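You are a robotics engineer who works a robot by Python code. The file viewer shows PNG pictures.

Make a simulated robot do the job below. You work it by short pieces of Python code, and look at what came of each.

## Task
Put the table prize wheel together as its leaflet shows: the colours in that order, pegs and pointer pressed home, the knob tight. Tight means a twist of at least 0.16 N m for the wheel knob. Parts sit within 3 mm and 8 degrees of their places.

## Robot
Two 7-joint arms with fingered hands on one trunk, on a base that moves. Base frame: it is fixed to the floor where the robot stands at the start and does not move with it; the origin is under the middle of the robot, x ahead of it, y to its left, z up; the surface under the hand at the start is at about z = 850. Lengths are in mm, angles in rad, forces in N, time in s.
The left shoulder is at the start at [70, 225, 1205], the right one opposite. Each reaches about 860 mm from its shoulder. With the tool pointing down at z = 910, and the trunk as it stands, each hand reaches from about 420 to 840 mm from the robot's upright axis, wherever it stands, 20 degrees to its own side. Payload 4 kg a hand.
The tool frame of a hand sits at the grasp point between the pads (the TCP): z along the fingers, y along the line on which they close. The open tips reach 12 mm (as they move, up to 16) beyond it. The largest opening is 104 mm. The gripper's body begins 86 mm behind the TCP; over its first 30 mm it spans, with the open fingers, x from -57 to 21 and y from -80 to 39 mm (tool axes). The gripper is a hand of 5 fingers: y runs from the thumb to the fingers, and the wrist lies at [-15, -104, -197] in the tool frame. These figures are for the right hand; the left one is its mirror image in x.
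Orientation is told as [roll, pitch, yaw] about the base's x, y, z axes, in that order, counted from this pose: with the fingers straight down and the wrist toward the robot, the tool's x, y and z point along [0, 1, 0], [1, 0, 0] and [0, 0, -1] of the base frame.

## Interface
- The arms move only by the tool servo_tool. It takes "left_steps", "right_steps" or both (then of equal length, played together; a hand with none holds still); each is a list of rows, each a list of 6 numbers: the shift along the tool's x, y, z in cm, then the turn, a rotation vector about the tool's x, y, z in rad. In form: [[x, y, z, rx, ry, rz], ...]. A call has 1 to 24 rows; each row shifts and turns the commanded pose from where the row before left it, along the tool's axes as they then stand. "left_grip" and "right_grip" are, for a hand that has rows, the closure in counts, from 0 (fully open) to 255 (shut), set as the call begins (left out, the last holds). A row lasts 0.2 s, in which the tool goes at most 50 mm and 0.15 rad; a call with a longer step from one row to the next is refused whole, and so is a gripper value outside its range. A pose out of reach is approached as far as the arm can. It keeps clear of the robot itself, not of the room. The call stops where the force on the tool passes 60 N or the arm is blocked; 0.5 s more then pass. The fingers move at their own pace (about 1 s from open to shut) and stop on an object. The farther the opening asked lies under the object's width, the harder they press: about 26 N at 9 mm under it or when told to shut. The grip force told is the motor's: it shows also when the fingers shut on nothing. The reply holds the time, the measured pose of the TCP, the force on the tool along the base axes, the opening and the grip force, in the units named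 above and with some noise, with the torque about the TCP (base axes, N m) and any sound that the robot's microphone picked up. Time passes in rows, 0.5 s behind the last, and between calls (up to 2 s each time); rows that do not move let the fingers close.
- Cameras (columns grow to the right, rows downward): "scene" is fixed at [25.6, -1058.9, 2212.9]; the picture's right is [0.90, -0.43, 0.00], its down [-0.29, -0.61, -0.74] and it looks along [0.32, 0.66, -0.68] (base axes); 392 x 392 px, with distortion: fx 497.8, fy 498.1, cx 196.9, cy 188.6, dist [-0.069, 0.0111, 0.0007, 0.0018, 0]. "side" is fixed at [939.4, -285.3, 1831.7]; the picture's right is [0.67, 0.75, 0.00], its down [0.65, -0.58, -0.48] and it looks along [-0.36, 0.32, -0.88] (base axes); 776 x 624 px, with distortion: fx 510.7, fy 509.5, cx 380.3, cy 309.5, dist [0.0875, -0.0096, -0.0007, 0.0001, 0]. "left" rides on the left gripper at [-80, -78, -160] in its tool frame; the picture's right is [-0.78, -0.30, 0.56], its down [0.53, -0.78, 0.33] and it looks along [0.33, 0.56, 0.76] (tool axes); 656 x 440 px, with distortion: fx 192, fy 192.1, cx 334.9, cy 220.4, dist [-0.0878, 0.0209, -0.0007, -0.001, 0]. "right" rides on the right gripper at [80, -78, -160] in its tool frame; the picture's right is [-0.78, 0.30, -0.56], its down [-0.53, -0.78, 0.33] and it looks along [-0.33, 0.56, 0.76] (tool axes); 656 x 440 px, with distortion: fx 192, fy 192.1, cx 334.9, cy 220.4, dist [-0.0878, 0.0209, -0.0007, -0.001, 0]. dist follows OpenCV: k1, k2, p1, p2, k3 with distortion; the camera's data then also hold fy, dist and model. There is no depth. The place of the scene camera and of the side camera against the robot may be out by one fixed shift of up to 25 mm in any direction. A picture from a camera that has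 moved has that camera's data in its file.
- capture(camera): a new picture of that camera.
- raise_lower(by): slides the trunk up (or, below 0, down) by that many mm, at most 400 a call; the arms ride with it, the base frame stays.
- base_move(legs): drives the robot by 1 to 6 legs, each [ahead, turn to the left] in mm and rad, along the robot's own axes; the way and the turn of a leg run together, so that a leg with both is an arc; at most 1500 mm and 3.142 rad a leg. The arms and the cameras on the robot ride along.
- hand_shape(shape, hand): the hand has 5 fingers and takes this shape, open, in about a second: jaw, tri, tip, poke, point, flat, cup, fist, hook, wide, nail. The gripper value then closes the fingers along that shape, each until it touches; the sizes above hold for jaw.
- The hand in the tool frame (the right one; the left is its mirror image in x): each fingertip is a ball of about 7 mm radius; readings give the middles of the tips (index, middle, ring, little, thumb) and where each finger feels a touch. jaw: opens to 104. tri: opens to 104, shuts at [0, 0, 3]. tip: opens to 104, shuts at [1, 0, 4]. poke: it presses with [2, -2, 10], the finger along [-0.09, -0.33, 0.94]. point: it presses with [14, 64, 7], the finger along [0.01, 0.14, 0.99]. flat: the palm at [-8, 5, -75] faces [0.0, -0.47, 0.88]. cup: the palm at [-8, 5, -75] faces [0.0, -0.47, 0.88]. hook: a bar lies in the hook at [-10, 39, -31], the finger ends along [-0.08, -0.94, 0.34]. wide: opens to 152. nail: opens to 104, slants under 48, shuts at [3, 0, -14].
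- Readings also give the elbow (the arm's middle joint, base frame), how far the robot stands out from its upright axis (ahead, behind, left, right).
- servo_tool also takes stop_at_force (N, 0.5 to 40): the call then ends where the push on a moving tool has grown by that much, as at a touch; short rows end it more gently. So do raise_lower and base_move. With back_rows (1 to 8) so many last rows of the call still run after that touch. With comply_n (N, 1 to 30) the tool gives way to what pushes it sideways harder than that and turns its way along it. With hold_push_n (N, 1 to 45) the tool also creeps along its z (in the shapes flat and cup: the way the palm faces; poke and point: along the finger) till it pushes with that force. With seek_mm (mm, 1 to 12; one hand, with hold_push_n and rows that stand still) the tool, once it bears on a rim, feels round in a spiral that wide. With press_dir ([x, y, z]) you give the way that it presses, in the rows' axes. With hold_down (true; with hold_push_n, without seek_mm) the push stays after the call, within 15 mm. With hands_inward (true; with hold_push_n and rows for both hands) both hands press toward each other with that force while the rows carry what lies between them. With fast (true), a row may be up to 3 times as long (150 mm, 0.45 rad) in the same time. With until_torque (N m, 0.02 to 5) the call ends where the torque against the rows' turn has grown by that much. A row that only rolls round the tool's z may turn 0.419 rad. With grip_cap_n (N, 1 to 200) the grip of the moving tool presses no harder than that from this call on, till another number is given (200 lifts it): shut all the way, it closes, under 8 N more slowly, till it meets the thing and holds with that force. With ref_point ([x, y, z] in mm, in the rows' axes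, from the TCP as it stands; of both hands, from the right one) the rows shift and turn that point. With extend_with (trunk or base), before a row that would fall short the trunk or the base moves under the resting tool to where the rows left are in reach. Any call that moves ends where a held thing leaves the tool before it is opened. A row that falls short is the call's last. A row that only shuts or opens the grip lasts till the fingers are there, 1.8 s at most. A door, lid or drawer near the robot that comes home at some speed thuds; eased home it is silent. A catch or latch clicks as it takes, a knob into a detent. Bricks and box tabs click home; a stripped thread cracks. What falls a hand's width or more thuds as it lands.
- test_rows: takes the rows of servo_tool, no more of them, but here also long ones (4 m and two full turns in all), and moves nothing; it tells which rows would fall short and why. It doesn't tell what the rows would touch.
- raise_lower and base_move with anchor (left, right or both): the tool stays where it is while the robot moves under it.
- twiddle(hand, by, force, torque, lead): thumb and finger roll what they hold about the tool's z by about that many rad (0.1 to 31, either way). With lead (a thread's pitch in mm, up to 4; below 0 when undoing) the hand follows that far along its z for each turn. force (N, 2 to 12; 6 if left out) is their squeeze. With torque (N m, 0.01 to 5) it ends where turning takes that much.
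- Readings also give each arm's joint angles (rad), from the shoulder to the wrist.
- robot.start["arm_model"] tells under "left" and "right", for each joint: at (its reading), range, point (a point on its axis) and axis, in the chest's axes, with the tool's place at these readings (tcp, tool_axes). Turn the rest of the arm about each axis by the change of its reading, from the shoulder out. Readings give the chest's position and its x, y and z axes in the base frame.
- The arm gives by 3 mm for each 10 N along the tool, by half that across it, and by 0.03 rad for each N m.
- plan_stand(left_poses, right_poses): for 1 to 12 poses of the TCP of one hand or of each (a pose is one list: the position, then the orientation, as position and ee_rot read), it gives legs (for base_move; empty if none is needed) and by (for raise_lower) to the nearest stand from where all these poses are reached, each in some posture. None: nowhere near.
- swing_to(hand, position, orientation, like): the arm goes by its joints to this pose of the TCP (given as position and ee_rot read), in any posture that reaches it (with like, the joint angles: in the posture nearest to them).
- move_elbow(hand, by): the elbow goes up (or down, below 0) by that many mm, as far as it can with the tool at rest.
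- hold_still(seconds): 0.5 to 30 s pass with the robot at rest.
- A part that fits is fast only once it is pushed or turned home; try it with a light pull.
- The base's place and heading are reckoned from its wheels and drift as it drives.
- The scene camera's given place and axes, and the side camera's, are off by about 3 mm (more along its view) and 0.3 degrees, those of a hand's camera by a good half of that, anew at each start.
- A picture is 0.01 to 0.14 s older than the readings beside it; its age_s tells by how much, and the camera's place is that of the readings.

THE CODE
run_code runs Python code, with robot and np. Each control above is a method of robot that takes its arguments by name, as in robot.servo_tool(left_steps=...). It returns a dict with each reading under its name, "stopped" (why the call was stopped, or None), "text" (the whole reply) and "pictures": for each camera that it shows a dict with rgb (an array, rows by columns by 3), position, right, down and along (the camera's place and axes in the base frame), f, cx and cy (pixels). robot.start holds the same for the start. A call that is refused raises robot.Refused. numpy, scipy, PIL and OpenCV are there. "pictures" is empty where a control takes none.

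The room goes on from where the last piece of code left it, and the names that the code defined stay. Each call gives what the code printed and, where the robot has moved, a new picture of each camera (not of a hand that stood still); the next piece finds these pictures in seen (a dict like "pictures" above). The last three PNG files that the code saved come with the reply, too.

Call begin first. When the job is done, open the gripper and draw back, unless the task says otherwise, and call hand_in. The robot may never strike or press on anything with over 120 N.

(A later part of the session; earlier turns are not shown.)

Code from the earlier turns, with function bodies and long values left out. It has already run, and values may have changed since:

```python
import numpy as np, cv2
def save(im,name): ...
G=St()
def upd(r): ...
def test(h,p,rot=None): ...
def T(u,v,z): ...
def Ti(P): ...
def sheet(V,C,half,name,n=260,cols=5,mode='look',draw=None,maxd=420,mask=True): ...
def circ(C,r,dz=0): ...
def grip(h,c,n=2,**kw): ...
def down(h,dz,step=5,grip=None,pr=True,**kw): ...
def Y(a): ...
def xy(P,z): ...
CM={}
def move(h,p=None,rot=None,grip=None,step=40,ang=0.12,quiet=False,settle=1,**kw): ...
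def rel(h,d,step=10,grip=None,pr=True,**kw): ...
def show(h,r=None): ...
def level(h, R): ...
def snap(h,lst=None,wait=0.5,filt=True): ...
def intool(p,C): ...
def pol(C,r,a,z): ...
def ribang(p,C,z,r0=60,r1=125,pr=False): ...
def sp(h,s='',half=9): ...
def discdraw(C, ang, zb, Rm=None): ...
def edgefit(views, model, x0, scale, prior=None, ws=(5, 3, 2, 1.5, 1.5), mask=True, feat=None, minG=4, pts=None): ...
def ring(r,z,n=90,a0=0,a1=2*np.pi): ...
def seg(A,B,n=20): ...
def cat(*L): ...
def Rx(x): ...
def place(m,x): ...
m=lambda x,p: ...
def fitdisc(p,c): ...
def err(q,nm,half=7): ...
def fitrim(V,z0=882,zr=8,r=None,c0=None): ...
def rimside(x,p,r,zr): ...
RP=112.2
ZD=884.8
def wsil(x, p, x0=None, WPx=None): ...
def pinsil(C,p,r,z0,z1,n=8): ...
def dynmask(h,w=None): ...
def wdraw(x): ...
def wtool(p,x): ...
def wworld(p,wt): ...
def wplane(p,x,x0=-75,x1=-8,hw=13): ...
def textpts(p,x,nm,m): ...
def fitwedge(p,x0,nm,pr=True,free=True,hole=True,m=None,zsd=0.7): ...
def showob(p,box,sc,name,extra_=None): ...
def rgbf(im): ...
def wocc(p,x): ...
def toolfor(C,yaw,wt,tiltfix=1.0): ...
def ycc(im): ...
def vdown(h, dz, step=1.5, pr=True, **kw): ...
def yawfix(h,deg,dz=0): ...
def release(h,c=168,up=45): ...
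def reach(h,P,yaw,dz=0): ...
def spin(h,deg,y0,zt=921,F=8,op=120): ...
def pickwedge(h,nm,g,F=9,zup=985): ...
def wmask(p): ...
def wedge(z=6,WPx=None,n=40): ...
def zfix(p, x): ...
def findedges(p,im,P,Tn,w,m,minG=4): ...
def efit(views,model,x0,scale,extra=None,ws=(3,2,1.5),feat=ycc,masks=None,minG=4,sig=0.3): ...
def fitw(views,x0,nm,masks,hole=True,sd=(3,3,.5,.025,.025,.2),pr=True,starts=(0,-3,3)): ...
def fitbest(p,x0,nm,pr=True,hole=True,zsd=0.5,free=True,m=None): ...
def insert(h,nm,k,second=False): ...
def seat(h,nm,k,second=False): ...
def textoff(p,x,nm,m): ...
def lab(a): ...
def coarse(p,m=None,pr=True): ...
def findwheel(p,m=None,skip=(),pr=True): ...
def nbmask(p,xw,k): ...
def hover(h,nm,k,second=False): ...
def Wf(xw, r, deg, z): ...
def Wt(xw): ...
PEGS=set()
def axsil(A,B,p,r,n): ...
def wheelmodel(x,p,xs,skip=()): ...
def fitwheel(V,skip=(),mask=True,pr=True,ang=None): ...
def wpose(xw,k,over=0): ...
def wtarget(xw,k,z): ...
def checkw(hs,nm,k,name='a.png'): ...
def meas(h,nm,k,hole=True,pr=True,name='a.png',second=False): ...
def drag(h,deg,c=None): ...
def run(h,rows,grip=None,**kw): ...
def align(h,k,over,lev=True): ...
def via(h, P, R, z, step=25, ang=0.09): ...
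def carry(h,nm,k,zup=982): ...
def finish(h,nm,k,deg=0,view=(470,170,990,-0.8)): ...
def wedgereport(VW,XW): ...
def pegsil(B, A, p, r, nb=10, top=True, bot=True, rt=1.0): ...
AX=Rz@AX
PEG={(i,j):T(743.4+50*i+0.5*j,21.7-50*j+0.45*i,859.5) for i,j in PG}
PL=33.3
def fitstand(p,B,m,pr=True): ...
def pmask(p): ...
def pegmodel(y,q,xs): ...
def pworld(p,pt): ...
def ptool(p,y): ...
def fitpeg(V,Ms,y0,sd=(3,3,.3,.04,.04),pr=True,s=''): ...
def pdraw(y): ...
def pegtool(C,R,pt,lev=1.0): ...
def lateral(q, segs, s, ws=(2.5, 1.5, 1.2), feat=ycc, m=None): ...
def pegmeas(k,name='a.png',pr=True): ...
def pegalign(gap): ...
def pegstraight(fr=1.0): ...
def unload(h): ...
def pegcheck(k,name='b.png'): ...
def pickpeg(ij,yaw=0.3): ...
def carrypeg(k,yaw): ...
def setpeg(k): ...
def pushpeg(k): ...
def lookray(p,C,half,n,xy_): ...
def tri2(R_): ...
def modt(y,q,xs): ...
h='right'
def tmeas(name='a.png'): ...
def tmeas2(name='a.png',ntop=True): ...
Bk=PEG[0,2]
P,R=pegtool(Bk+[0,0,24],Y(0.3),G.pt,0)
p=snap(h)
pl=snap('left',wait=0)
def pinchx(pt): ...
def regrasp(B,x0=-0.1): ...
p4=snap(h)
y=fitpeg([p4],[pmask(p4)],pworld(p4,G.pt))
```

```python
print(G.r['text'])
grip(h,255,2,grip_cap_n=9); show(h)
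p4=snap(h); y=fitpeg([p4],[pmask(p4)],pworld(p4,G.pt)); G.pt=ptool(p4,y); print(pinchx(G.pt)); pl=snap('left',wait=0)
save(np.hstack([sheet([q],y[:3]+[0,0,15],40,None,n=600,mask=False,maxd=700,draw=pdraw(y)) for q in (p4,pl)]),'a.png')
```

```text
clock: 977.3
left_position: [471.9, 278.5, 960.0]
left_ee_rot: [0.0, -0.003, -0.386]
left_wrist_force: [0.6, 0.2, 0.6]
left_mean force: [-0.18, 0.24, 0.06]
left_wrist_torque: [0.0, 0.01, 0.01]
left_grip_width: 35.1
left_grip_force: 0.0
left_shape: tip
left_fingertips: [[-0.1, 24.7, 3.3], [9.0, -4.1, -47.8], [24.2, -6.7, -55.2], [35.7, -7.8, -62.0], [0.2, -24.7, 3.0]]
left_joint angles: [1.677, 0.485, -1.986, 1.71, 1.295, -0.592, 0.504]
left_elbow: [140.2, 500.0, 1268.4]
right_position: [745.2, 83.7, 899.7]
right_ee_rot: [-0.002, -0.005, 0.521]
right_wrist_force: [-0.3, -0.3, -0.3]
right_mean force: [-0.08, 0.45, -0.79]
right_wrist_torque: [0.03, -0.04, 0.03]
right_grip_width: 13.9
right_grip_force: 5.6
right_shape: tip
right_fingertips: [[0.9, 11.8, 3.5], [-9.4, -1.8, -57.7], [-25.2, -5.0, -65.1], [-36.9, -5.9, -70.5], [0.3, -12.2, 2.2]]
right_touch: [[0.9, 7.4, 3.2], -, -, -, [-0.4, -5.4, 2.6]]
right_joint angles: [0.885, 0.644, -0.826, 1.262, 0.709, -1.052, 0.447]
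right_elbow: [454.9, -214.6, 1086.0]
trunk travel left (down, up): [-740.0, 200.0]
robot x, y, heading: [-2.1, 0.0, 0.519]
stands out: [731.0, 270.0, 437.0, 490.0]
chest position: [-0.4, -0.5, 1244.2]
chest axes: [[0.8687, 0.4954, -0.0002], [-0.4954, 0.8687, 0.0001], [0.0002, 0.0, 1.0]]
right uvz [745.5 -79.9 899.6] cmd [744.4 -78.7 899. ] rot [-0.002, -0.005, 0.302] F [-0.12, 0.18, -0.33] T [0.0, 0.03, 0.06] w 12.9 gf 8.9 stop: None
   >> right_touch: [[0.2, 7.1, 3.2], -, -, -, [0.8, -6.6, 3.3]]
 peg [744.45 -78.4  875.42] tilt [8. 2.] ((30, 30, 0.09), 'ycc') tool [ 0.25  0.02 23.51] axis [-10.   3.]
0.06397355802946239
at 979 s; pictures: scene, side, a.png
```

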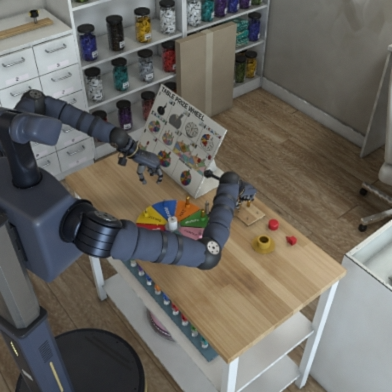

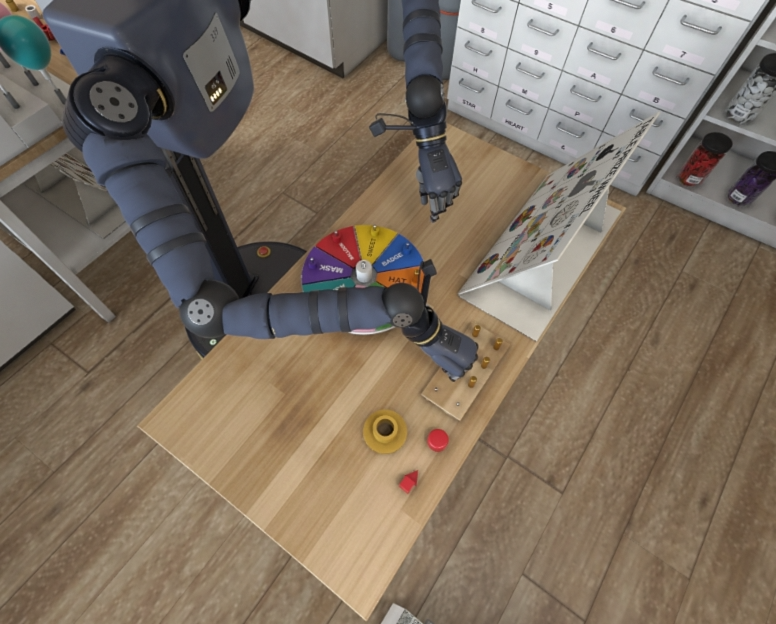

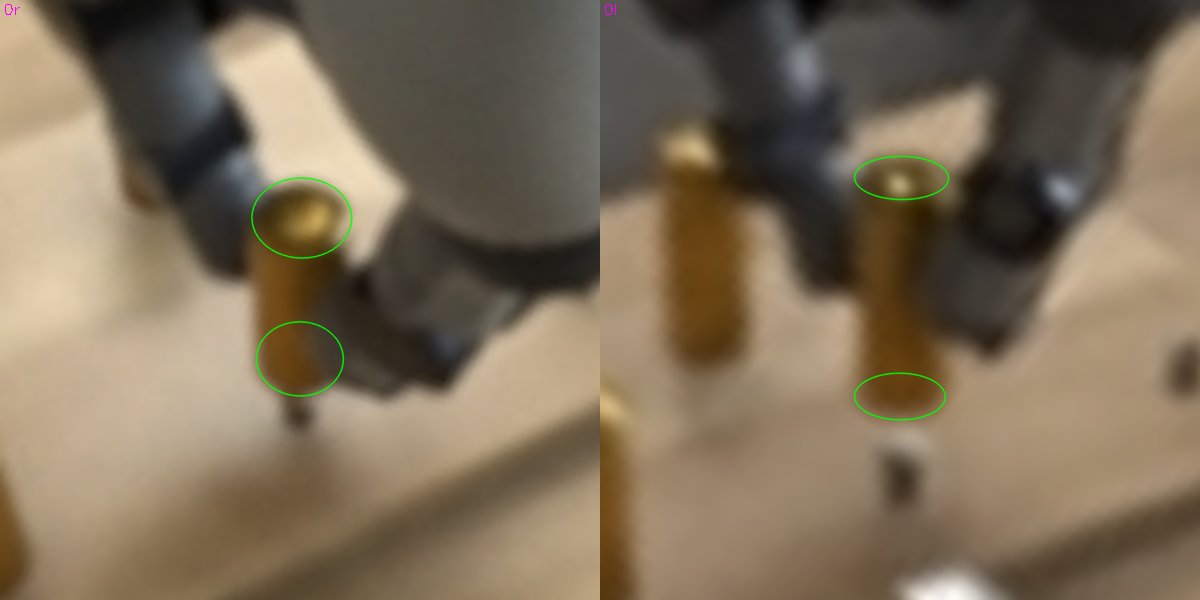

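```python
def startpeg(k):
    h='right'; pegmeas(k,pr=False); pegalign(4); d=pegmeas(k,pr=False)
    for i in range(2):
        if np.linalg.norm(d[:2])>0.8: pegalign(3.5); d=pegmeas(k,pr=False)
    assert np.linalg.norm(d[:2])<1.3
    print('  tilt',G.pm[1][3:]*1000,'pinch x',pinchx(G.pt))
    vdown(h,d[2]+5.5,1,stop_at_force=3.5); d=pegmeas(k,'a.png'); p,y,xw,_=G.pm; print('pinch x',pinchx(G.pt))
    assert d[2]<-1.8 and np.linalg.norm(y[3:]-xw[4:])<0.14 and np.linalg.norm(d[:2])<1.8,'not in'
    if np.linalg.norm(y[3:]-xw[4:])>0.04: pegstraight(0.8)
carrypeg(7,0.8); startpeg(7)
```

```text
off uv [-1.1  -0.07] (own [-0.88  0.03] side -1.12 vs -0.79 (20, 20, 0.06) (26, 26, 0.18) ) gap 11.7
  off uv [ 0.28 -0.71] (own [ 0.54 -0.59] side -0.14 vs 0.26 (20, 20, 0.05) (26, 26, 0.18) ) gap 4.2
  tilt [4.42 2.22] pinch x 0.1331785606953437
right uvz [ 532.7 -118.5  943.9] cmd [ 532.  -117.8  943.1] rot [-0.006, 0.0, 0.805] F [0.0, 0.1, 2.8] T [0.0, -0.01, 0.03] w 12.9 gf 8.9 stop: None
   >> right_touch: [[1.2, 7.3, 3.4], -, -, -, [0.7, -5.9, 3.4]]
wheel [484.35 -15.11 883.99] ang -20.53 tilt [3. 9.] (192, 210, 0.28) 26
wheel [483.26 -15.52 884.85] ang -20.45 tilt [ 6. 12.] (190, 197, 0.18) 26
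 peg [ 531.71 -117.44  919.54] tilt [ 5. 27.] ((30, 30, 0.1), 'ycc') tool [ 0.53 -0.01 23.5 ] axis [-32.   9.]
  off uv [ 0.4  -0.06] (own [ 0.54 -0.  ] side 0.29 vs 0.50 (20, 20, 0.07) (25, 26, 0.17) ) gap -3.8
pinch x -0.09901262547594702
at 988 s; pictures: scene, right, side, a.png
```

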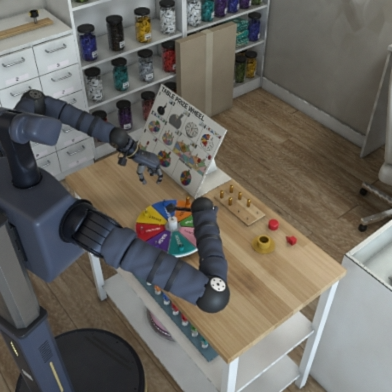

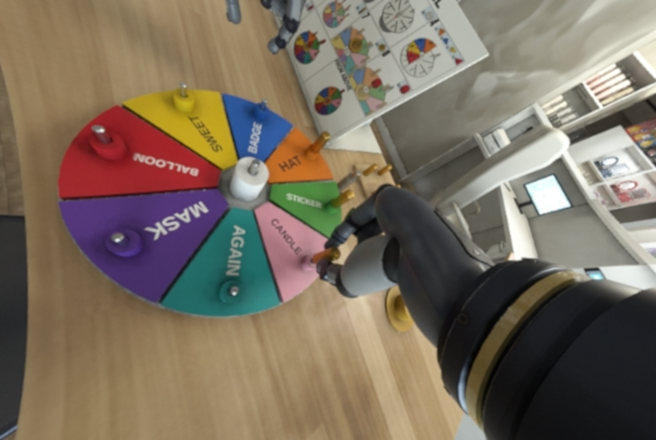

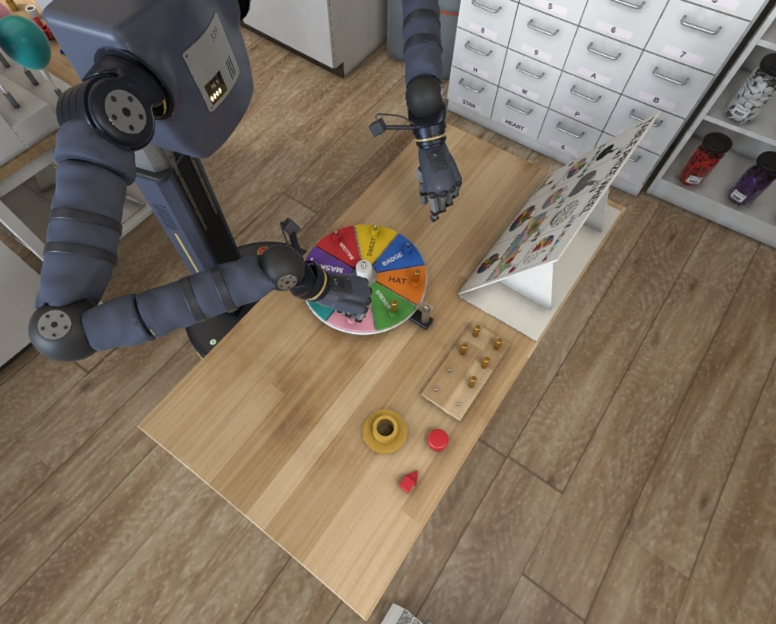

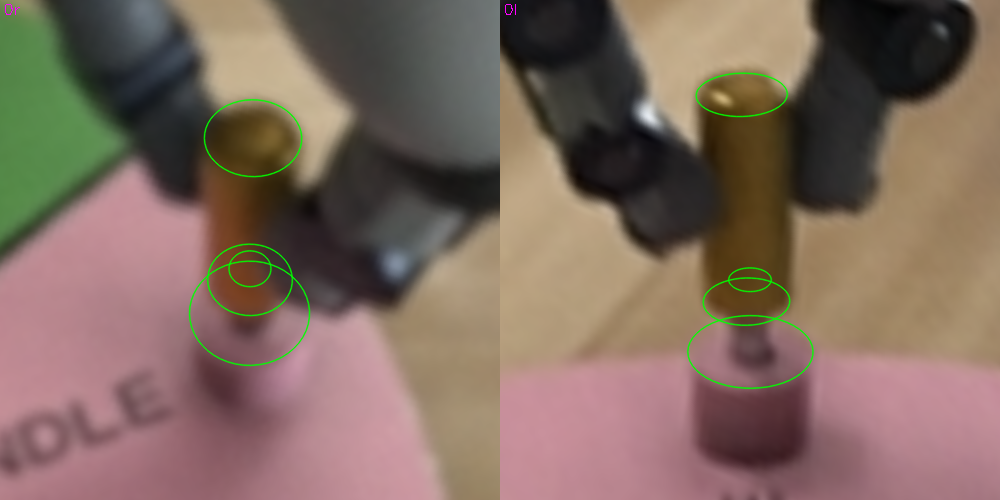

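```python
def pushwatch(k,F=13,n=10,dz=1.5):
    h='right'; grip(h,255,1,grip_cap_n=F); heard=0
    for i in range(n):
        r=vdown(h,dz,0.75,pr=False); s='snap' in r['text']; st=r['stopped']; r=upd(robot.hold_still(seconds=0.5)); s|='snap' in r['text']
        f=r['right_mean force'][2]
        p=snap(h,wait=0); y=fitpeg([p],[pmask(p)],pworld(p,G.pt),sd=(3,3,1.5,.04,.04),pr=False); G.pt=ptool(p,y); px=pinchx(G.pt)
        print('  z %.1f cmd %.1f F'%(r['right_position'][2],CM[h][0][2]),r['right_mean force'],'w',r['right_grip_width'],'foot in tool',G.pt[0],'ax',(G.pt[1][:2]*1000).round(0),'px %.2f'%px,'SNAP' if s else '',st or '')
        if heard or s: heard+=1
        if f>12 or heard>=2 or abs(px)>1.2 or r['right_grip_width']<4 or r['right_position'][2]<930 or st: break
    return heard,f
heard,f=pushwatch(7); d=pegmeas(7)
```

```text
z 942.2 cmd 941.8 F [0.25, -0.2, 2.35] w 13.1 foot in tool [ 0.48  0.09 23.32] ax [-36.  26.] px -0.22  
  z 941.2 cmd 940.4 F [0.28, -0.12, 2.12] w 13.1 foot in tool [ 0.15 -0.05 23.4 ] ax [-19.  33.] px -0.23  
  z 940.7 cmd 939.1 F [-0.1, 0.16, 2.51] w 13.1 foot in tool [ 0.18 -0.08 23.36] ax [-22.  32.] px -0.25  
  z 938.3 cmd 937.7 F [0.03, -0.58, 3.54] w 12.4 foot in tool [-0.   -0.07 23.48] ax [-18.  19.] px -0.35  
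  z 938.6 cmd 939.1 F [-0.01, -0.58, 5.39] w 12.7 foot in tool [-0.17  0.11 23.46] ax [-14.  23.] px -0.44  
  z 938.4 cmd 938.3 F [0.23, 0.0, 5.47] w 12.7 foot in tool [-0.19  0.29 23.48] ax [-10.  17.] px -0.38  
  z 936.1 cmd 936.8 F [0.22, -0.82, 7.33] w 12.2 foot in tool [-0.1   0.17 23.6 ] ax [-8. 17.] px -0.26  
  z 937.1 cmd 935.8 F [0.42, -0.51, 8.6] w 12.1 foot in tool [-0.07  0.29 23.55] ax [-11.  18.] px -0.28  
  z 933.1 cmd 934.0 F [0.17, -0.52, 6.39] w 12.1 foot in tool [-0.05  0.29 23.59] ax [-9. 10.] px -0.23 SNAP 
  z 932.6 cmd 932.5 F [0.32, -0.73, 7.05] w 12.0 foot in tool [ 0.1   0.23 23.53] ax [-15.  10.] px -0.20  
wheel [483.64 -14.8  884.91] ang -20.23 tilt [ 7. 16.] (195, 209, 0.28) 26
wheel [483.72 -15.53 884.67] ang -20.07 tilt [ 7. 15.] (187, 198, 0.19) 26
 peg [ 532.02 -117.05  908.99] tilt [-0. 16.] ((28, 31, 0.14), 'ycc') tool [ 0.18  0.27 23.51] axis [-19.  12.]
  off uv [ 0.31 -0.21] (own [0.82 0.02] side 0.02 vs 0.75 (20, 20, 0.08) (21, 26, 0.18) ) gap -14.5
at 1001 s; pictures: scene, right, side, a.png
```

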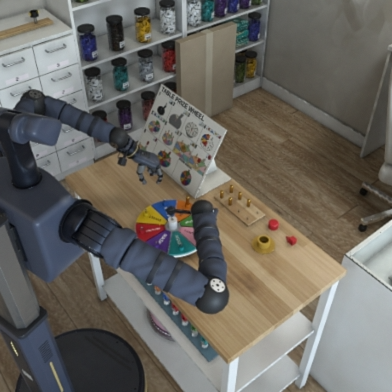

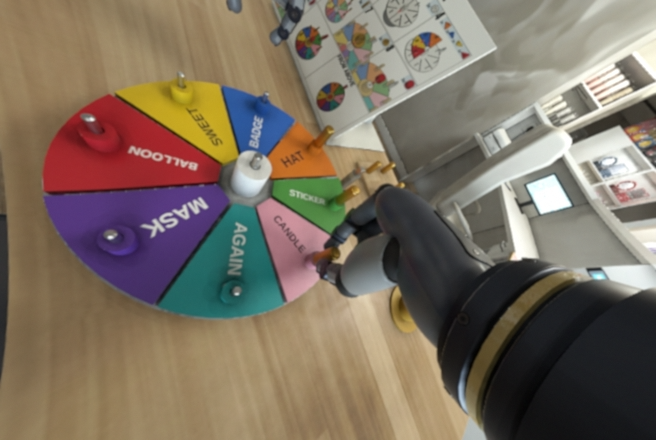

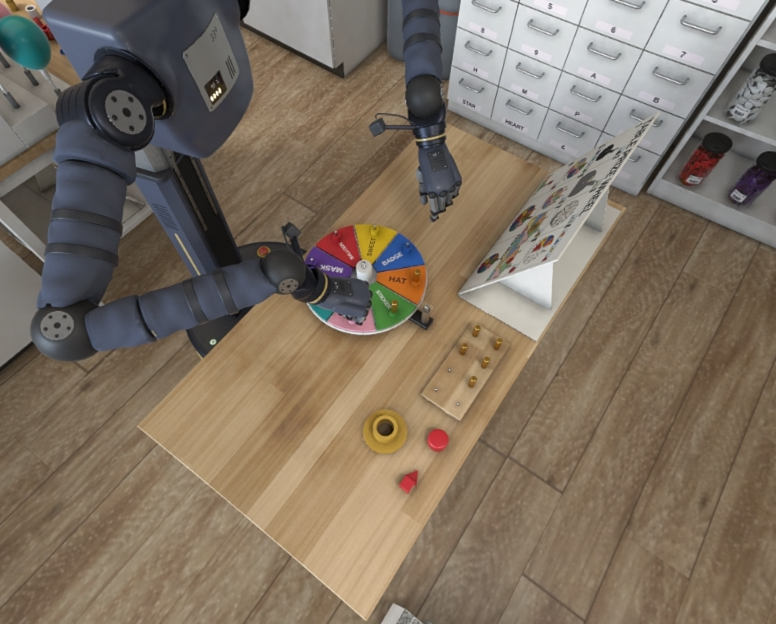

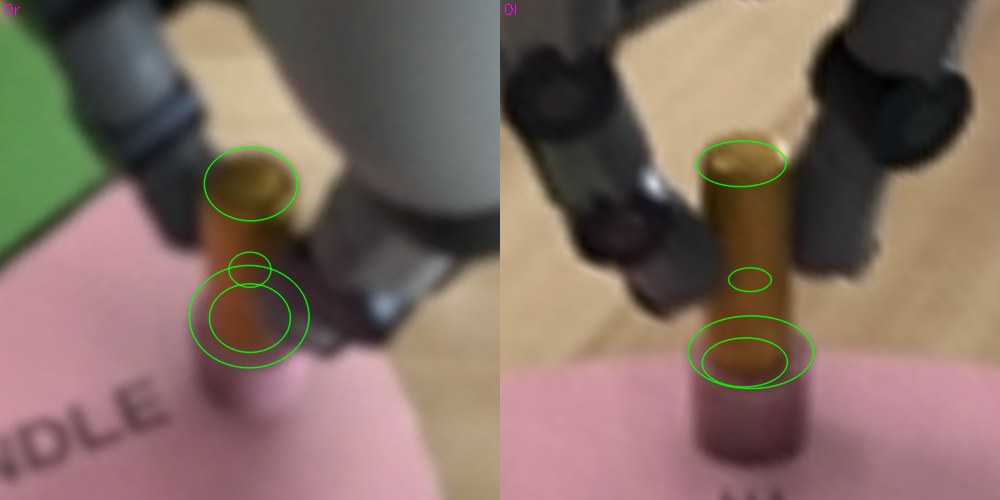

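```python
def endpeg(k,f):
    h='right'; vdown(h,-min(2.5,f*0.3),1,pr=False); grip(h,178,4); CM[h][0][2]=G.r['right_position'][2]; vdown(h,-45,8,pr=False); PEGS.add(k)
endpeg(7,f); move('right',T(600,-170,990),Y(0.6),quiet=True); findwheel(snap('left')); pegcheck(7)
```

```text
coarse -20.0
wheel [483.08 -15.54 884.75] ang -19.96 tilt [-2.  5.] (203, 214, 0.19) 29
wheel [483.36 -13.9  885.62] ang -19.89 tilt [-2.  8.] (121, 132, 0.19) 21
wheel [483.07 -15.47 884.83] ang -19.94 tilt [-2.  4.] (187, 198, 0.19) 26
peg 7 vs home [ 0.18 -0.26  0.11] tilt [-5. -4.] (71, 76, 0.14)
at 1008 s; pictures: scene, right, side, b.png
```

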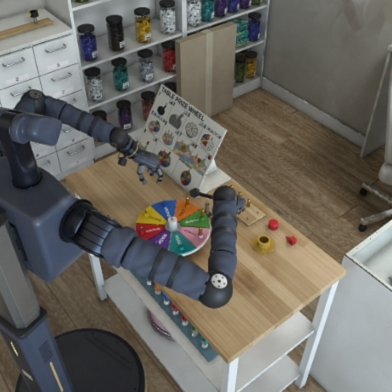

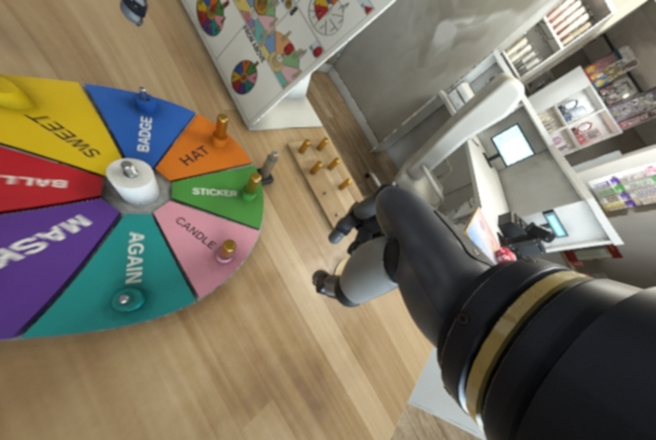

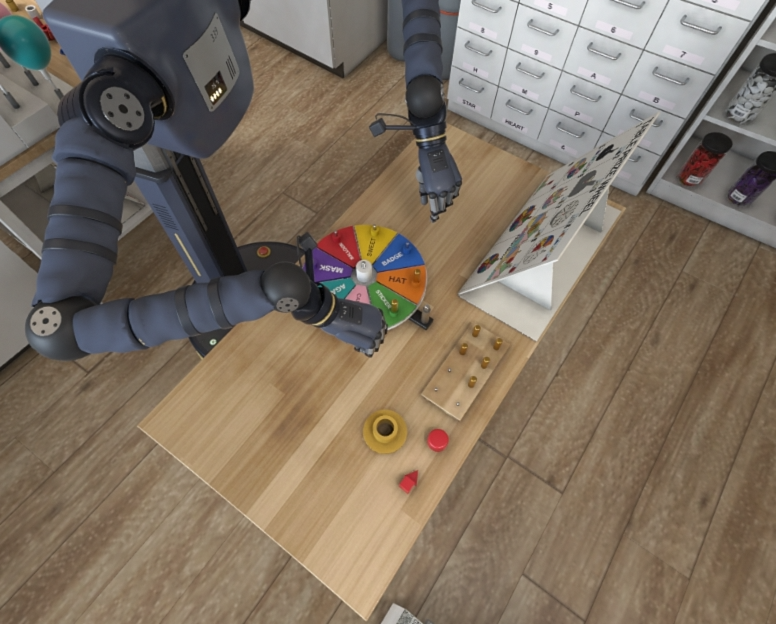

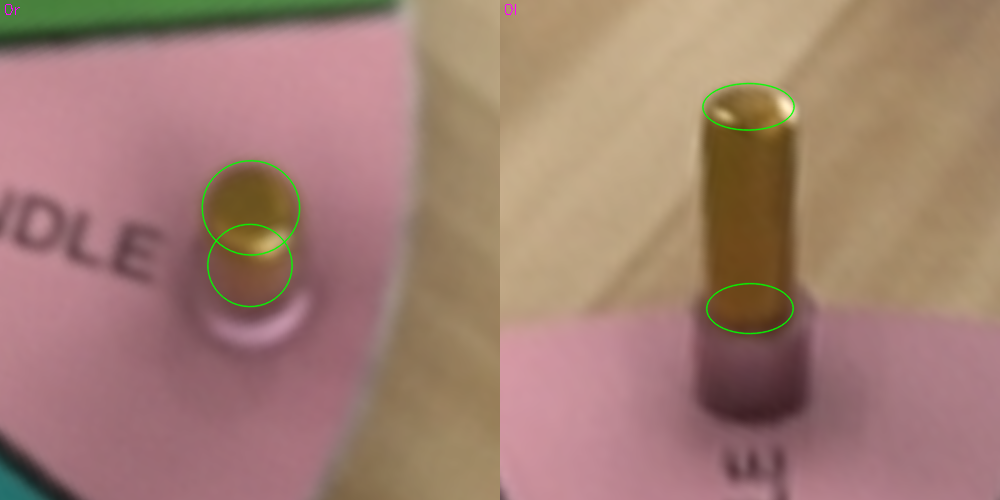

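```python
def pickpeg(ij,yaw=0.3):
    h='right'; B=PEG[ij]; R=Y(yaw)
    move(h,xy(CM[h][0],max(CM[h][0][2],985)),None,step=20,quiet=True,settle=0)
    move(h,xy(B,985),R,grip=183,quiet=True); move(h,xy(B,925),R,step=20,quiet=True); level(h,R)
    move(h,xy(B,910),R,step=8,quiet=True); p1=snap(h); B1=fitstand(p1,B,wmask(p1)); assert np.linalg.norm(B1-B)<2.5 and G.fit[0]>18
    move(h,xy(CM[h][0]+(B1-p1['tp'])*0.8,883),None,step=5,quiet=True); regrasp(B1)
    down(h,-16,2.5,stop_at_force=6,pr=False); grip(h,255,2,grip_cap_n=8.5); p4=snap(h); y=fitpeg([p4],[pmask(p4)],pworld(p4,G.pt)); G.pt=ptool(p4,y); show(h); print('pinch x',pinchx(G.pt)); assert G.r['right_grip_width']>4 and abs(pinchx(G.pt))<1.0
C=Wf(np.r_[AX[:2],ZD,G.ang,0,0],RP,45*6,45)
for yw in (0.8,1.0): 
    print(Ti(C),yw); r=test(h,C,Y(yw)); r=test(h,xy(C,988),Y(yw))
```

```text
[ 445.57 -120.96  929.8 ] 0.8
every row is in reach
right fingertips at the last pose, as now bent (base frame): [[473.0, -1.0, 926.0], [465.0, -28.0, 977.0], [478.0, -40.0, 985.0], [488.0, -47.0, 991.0], [449.0, -40.0, 926.0]]
every row is in reach
right fingertips at the last pose, as now bent (base frame): [[473.0, -1.0, 984.0], [465.0, -28.0, 1035.0], [478.0, -40.0, 1043.0], [488.0, -47.0, 1049.0], [449.0, -40.0, 984.0]]
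[ 445.57 -120.96  929.8 ] 1.0
every row is in reach
right fingertips at the last pose, as now bent (base frame): [[469.0, 1.0, 926.0], [467.0, -27.0, 977.0], [482.0, -36.0, 985.0], [493.0, -41.0, 991.0], [453.0, -42.0, 926.0]]
every row is in reach
right fingertips at the last pose, as now bent (base frame): [[469.0, 1.0, 984.0], [467.0, -27.0, 1035.0], [482.0, -36.0, 1043.0], [493.0, -41.0, 1049.0], [453.0, -42.0, 984.0]]
at 1008 s; pictures: scene, side
```

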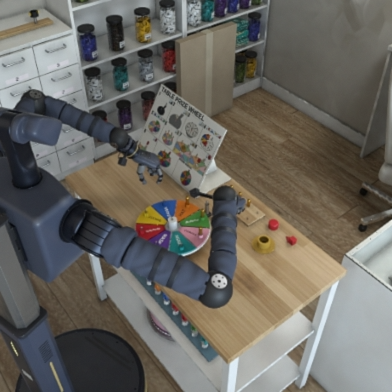

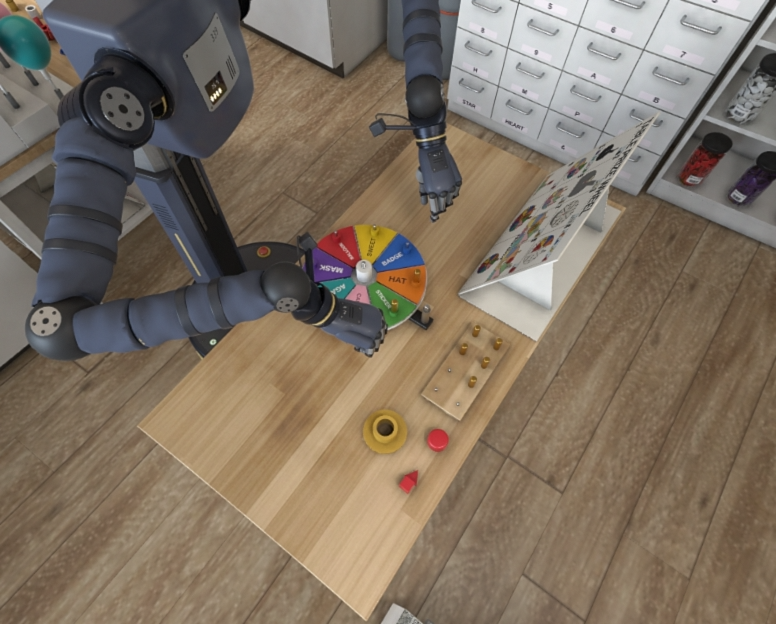

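```python
move('left',T(520,150,960),Y(-0.9),quiet=True)
pickpeg((1,2)); carrypeg(6,0.9); startpeg(6)
```

```text
peg at [ 0.11 -0.01] (29, 29, 0.11)
  pre [ 0.08 -0.53 23.09] (19, 20, 0.1)
  post [ 0.33 -0.83 23.1 ] pinch x 0.48 [[1.1, 6.2, 4.1], None, None, None, [0.9, -7.5, 3.7]]
 peg [793.23 -77.68 875.15] tilt [ -9. -14.] ((29, 30, 0.05), 'ycc') tool [ 0.31 -1.36 23.11] axis [16. -5.]
right uvz [795.  -77.9 896.6] cmd [794.6 -77.6 898.3] rot [0.002, -0.003, 0.297] F [-0.1, -0.13, -0.53] T [0.01, 0.0, 0.0] w 6.4 gf 4.1 stop: None
   >> right_touch: [[1.0, 5.0, 4.4], -, -, -, [1.2, -7.5, 3.1]]
pinch x 0.6244546298227449
  off uv [ 0.48 -0.1 ] (own [ 1.03 -0.03] side 0.28 vs 1.02 (18, 20, 0.06) (26, 26, 0.34) ) gap 11.8
  off uv [-0.07  0.44] (own [0.33 0.49] side -0.15 vs 0.38 (19, 20, 0.07) (26, 26, 0.33) ) gap 4.0
  tilt [-2.91 -3.42] pinch x 0.917233537469172
right uvz [ 446.8 -119.8  945. ] cmd [ 447.4 -120.2  943.6] rot [0.024, -0.009, 0.9] F [0.0, -0.1, 2.9] T [-0.03, 0.0, -0.02] w 6.7 gf 4.0 stop: None
   >> right_touch: [[1.1, 5.6, 4.3], -, -, -, [1.2, -6.0, 4.0]]
wheel [484.57 -16.05 885.17] ang -20.52 tilt [ 6. -0.] (143, 152, 0.21) 17
wheel [483.35 -14.71 883.87] ang -20.41 tilt [15.  4.] (210, 217, 0.18) 25
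 peg [ 445.91 -121.6   920.65] tilt [-55. -21.] ((29, 29, 0.15), 'ycc') tool [-0.3  -2.16 23.07] axis [67. 49.]
  off uv [ 0.47 -0.25] (own [ 0.73 -0.21] side 0.35 vs 0.70 (18, 20, 0.08) (23, 26, 0.3) ) gap -4.1
pinch x 0.9923355903592694
at 1035 s; pictures: scene, right, left, side, a.png
```

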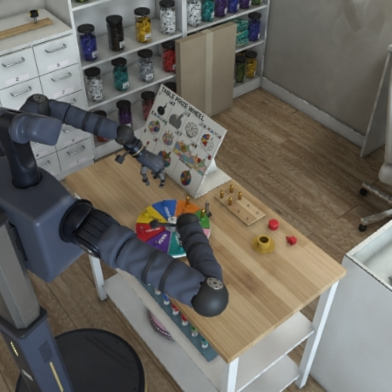

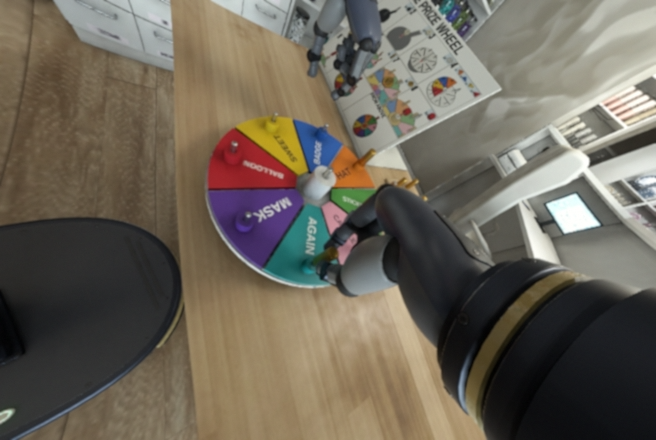

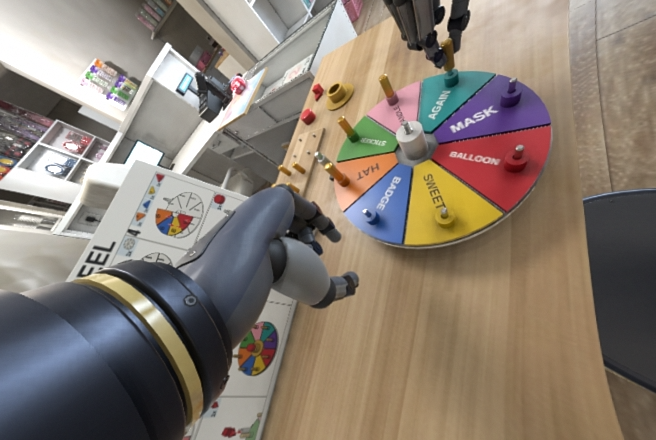

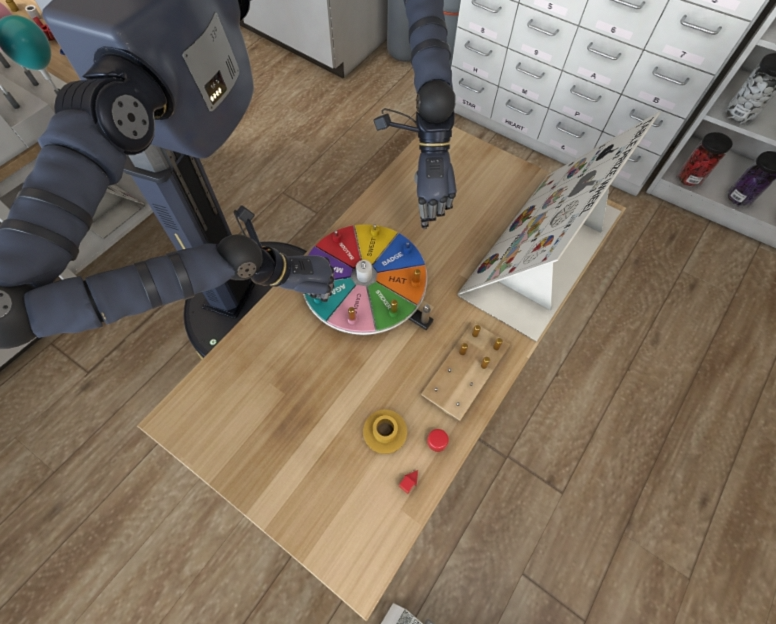

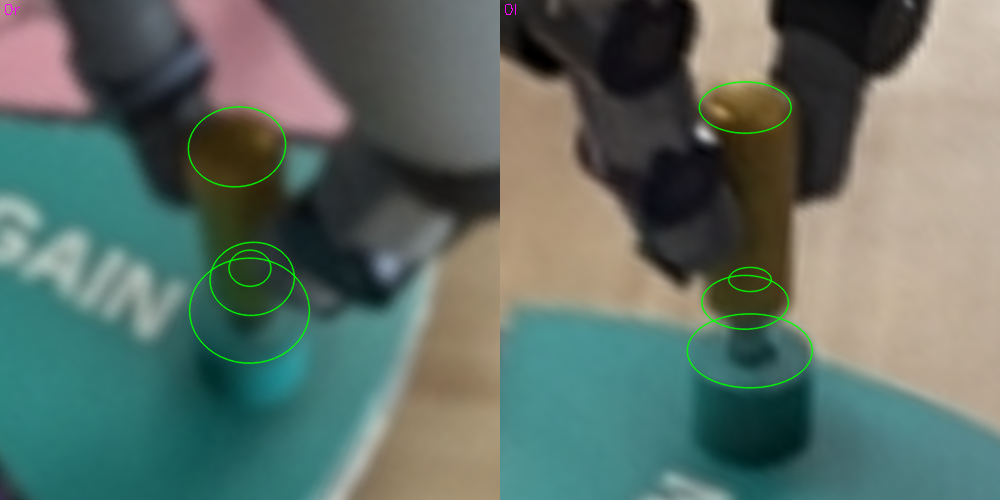

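```python
print(G.r['text'])
heard,f=pushwatch(6,F=7,n=3); show(h); d=pegmeas(6)
```

```text
clock: 1034.7
left_position: [474.6, 259.3, 959.2]
left_ee_rot: [0.005, -0.001, -0.689]
left_wrist_force: [0.7, 0.1, 0.6]
left_wrist_torque: [-0.03, -0.01, -0.01]
left_grip_width: 35.1
left_grip_force: 0.0
left_shape: tip
left_fingertips: [[-0.1, 24.7, 3.3], [9.0, -4.1, -47.8], [24.2, -6.7, -55.2], [35.7, -7.8, -62.0], [0.2, -24.7, 3.0]]
left_joint angles: [1.614, 0.454, -1.904, 1.6, 1.672, -0.611, -0.113]
left_elbow: [149.8, 491.7, 1254.6]
right_position: [462.3, -20.2, 944.2]
right_ee_rot: [0.061, -0.044, 1.119]
right_wrist_force: [-0.2, -0.5, 0.4]
right_wrist_torque: [-0.05, 0.02, -0.04]
right_grip_width: 7.1
right_grip_force: 4.0
right_shape: tip
right_fingertips: [[1.1, 9.9, 4.5], [-9.1, -3.2, -55.0], [-25.1, -5.1, -62.8], [-35.8, -5.5, -69.2], [-0.2, -12.9, 3.0]]
right_touch: [[1.5, 5.1, 3.6], -, -, -, [0.8, -7.8, 4.1]]
right_joint angles: [0.337, 1.443, -0.717, 2.334, 1.038, -0.716, 0.375]
right_elbow: [362.3, -428.4, 1198.0]
right joints allow a turn about the tool's z of: [1.396, -3.665]
trunk travel left (down, up): [-740.0, 200.0]
robot x, y, heading: [-2.1, 0.0, 0.519]
stands out: [607.0, 270.0, 427.0, 623.0]
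chest position: [-0.2, 0.9, 1245.4]
chest axes: [[0.8687, 0.4953, 0.0001], [-0.4953, 0.8687, 0.0002], [0.0, -0.0002, 1.0]]
  z 943.1 cmd 942.5 F [0.31, 0.18, 2.21] w 7.2 foot in tool [-0.57 -2.71 22.99] ax [74. 70.] px 0.84  
  z 941.5 cmd 941.2 F [-0.5, 0.25, 1.64] w 7.2 foot in tool [-0.24 -3.07 22.88] ax [64. 71.] px 0.98  
  z 939.4 cmd 939.6 F [-0.07, -1.45, 2.79] w 6.5 foot in tool [-0.52 -3.28 22.86] ax [86. 86.] px 1.11  
right uvz [ 447.2 -119.8  939.4] cmd [ 447.3 -120.8  939.6] rot [0.061, -0.044, 0.9] F [-0.07, -1.45, 2.79] T [-0.03, 0.0, 0.01] w 6.5 gf 7.1 stop: None
   >> right_touch: [[0.6, 6.1, 4.1], -, -, -, [0.4, -8.2, 4.7]]
wheel [484.23 -16.19 884.91] ang -20.52 tilt [10.  1.] (141, 154, 0.18) 15
wheel [483.59 -14.58 883.83] ang -20.46 tilt [17.  3.] (212, 217, 0.19) 25
 peg [ 445.46 -122.14  916.45] tilt [-60.  -6.] ((27, 28, 0.12), 'ycc') tool [-0.82 -3.23 23.07] axis [92. 95.]
  off uv [ 0.43 -0.48] (own [ 0.61 -0.46] side 0.31 vs 0.55 (19, 20, 0.09) (19, 26, 0.08) ) gap -7.7
at 1040 s; pictures: scene, right, side, a.png
```

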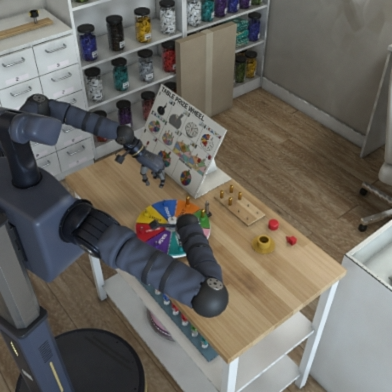

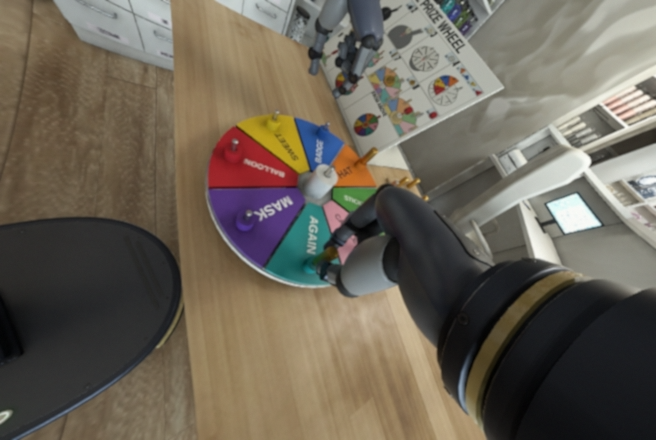

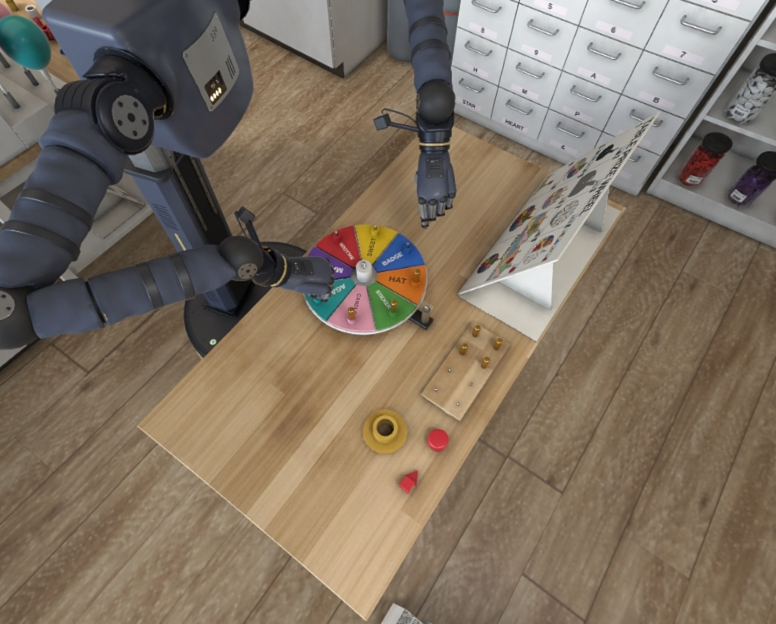

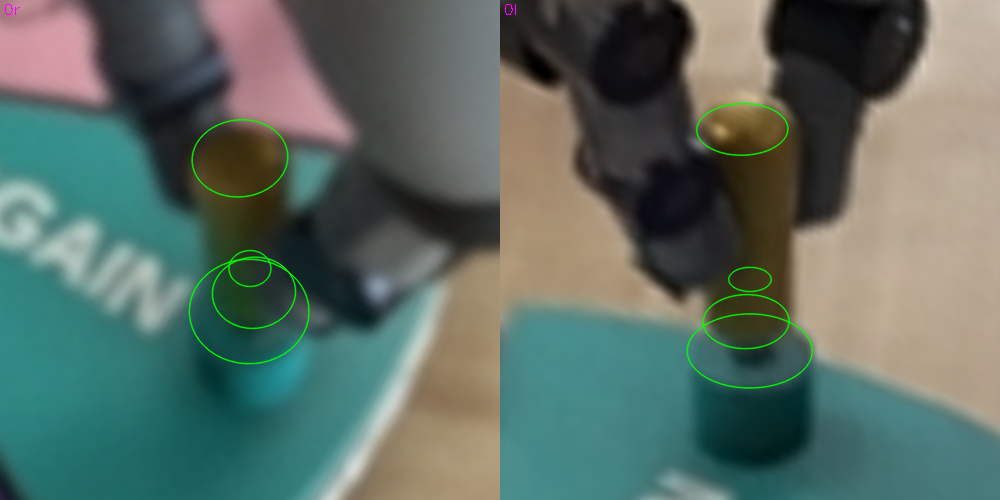

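```python
vdown(h,1.2,0.6); grip(h,178,4); vdown(h,-40,8,pr=False); move(h,None,Y(0.9),quiet=True); findwheel(snap('left')); pegcheck(6)
```

```text
right uvz [ 445.8 -120.3  939.4] cmd [ 447.2 -120.7  938.5] rot [0.061, -0.045, 0.9] F [-0.1, -0.6, 3.6] T [-0.01, -0.05, -0.01] w 6.5 gf 6.9 stop: None
   >> right_touch: [[1.2, 4.4, 3.0], -, -, -, [1.3, -8.1, 3.5]]
coarse -20.5
wheel [483.37 -14.78 883.87] ang -20.49 tilt [6. 5.] (213, 225, 0.18) 29
wheel [484.05 -15.81 885.26] ang -20.69 tilt [-1.  4.] (139, 149, 0.23) 14
wheel [483.33 -14.82 883.91] ang -20.48 tilt [6. 4.] (212, 217, 0.18) 25
peg 6 vs home [0.12 0.17 4.48] tilt [-17.   1.] (75, 76, 0.14)
at 1047 s; pictures: scene, right, side, b.png
```

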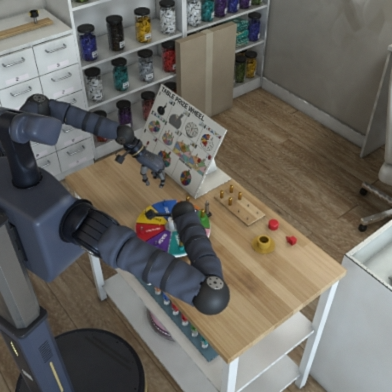

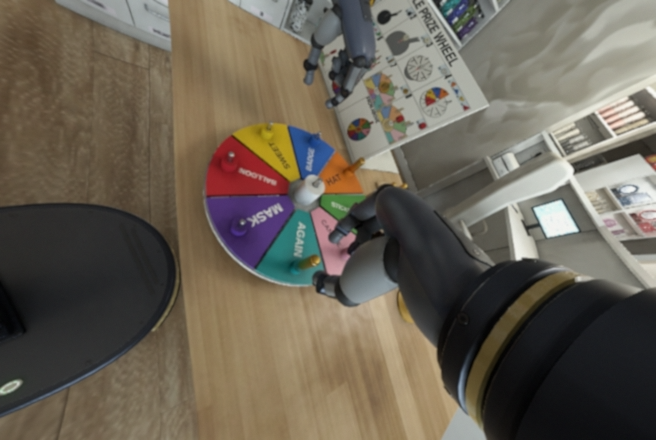

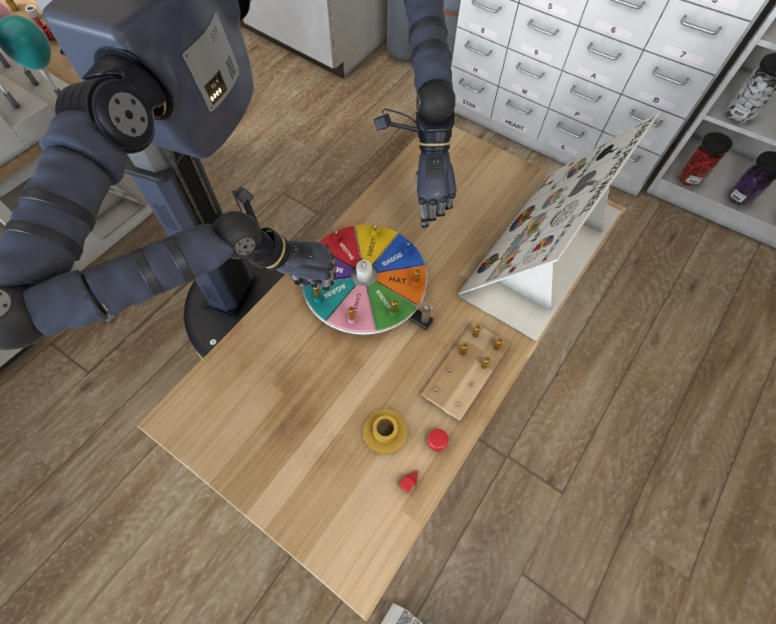

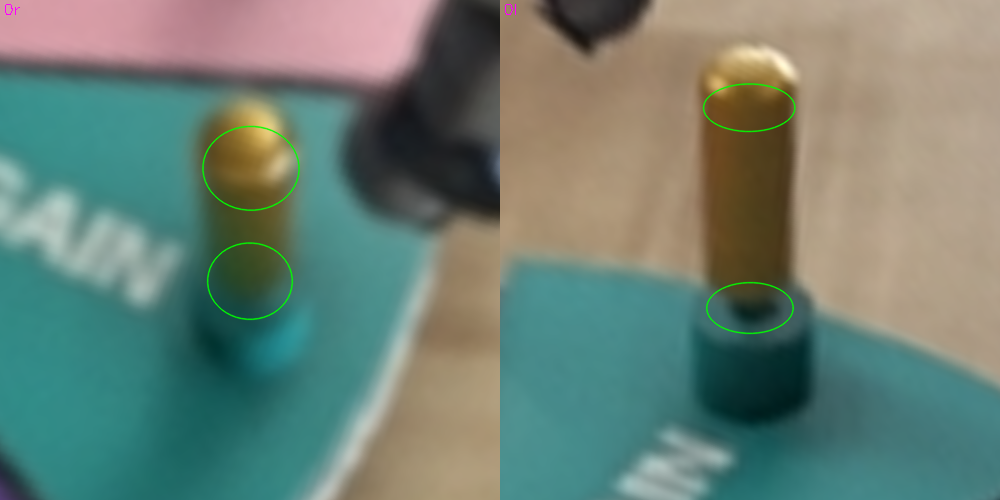

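```python
vdown(h,-20,10,pr=False); r=upd(robot.hand_shape(shape='poke',hand='right')); print(r['right_fingertips'],r['right_grip_width'])
tipc=np.array(r['right_fingertips'][0])
Ctop=Wf(np.r_[AX[:2],ZD,G.ang,0,0],RP,45*6,28+PL+4.5); R=Y(0.9)
move(h,Ctop+[0,0,7+8]-R@tipc,R,step=8,quiet=True); show(h); print(G.r['right_fingertips'])
p=snap(h); pl=snap('left',wait=0)
xw=fitwheel([p],skip=(6,)); xl=fitwheel([pl],skip=(6,)); pl['position']=pl['position']+xw[:3]-xl[:3]
Ctop=Wf(xw,RP,45*6,28+PL+4.5); tw=p['tp']+p['tR']@tipc; print(Ti(tw-Ctop))
save(np.hstack([sheet([q],Ctop,35,None,n=500,mask=False,maxd=700,draw=[circ(Ctop,6),circ(tw,7)]) for q in (p,pl)]),'a.png')
```

```text
[[2.2, 6.3, 4.1], [-9.8, -2.9, -42.4], [-25.6, -6.7, -51.3], [-39.0, -9.3, -55.3], [11.3, 2.2, -39.6]] 0.0
right uvz [ 441.6 -125.3  970.9] cmd [ 442.1 -126.7  969.8] rot [0.0, 0.0, 0.9] F [-1.0, 0.3, -0.4] T [0.0, 0.0, 0.0] w 0.0 gf 0.2 stop: None
[[1.9, 0.8, 3.4], [-8.7, -4.0, -47.3], [-25.3, -6.9, -54.9], [-37.2, -9.6, -61.8], [5.8, -3.1, -40.7]]
wheel [484.59 -15.78 885.01] ang -20.60 tilt [-3.  2.] (144, 152, 0.2) 13
wheel [483.26 -14.81 884.01] ang -20.49 tilt [7. 4.] (211, 217, 0.18) 25
[-1.16  0.24 14.61]
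at 1051 s; pictures: scene, right, side, a.png
```

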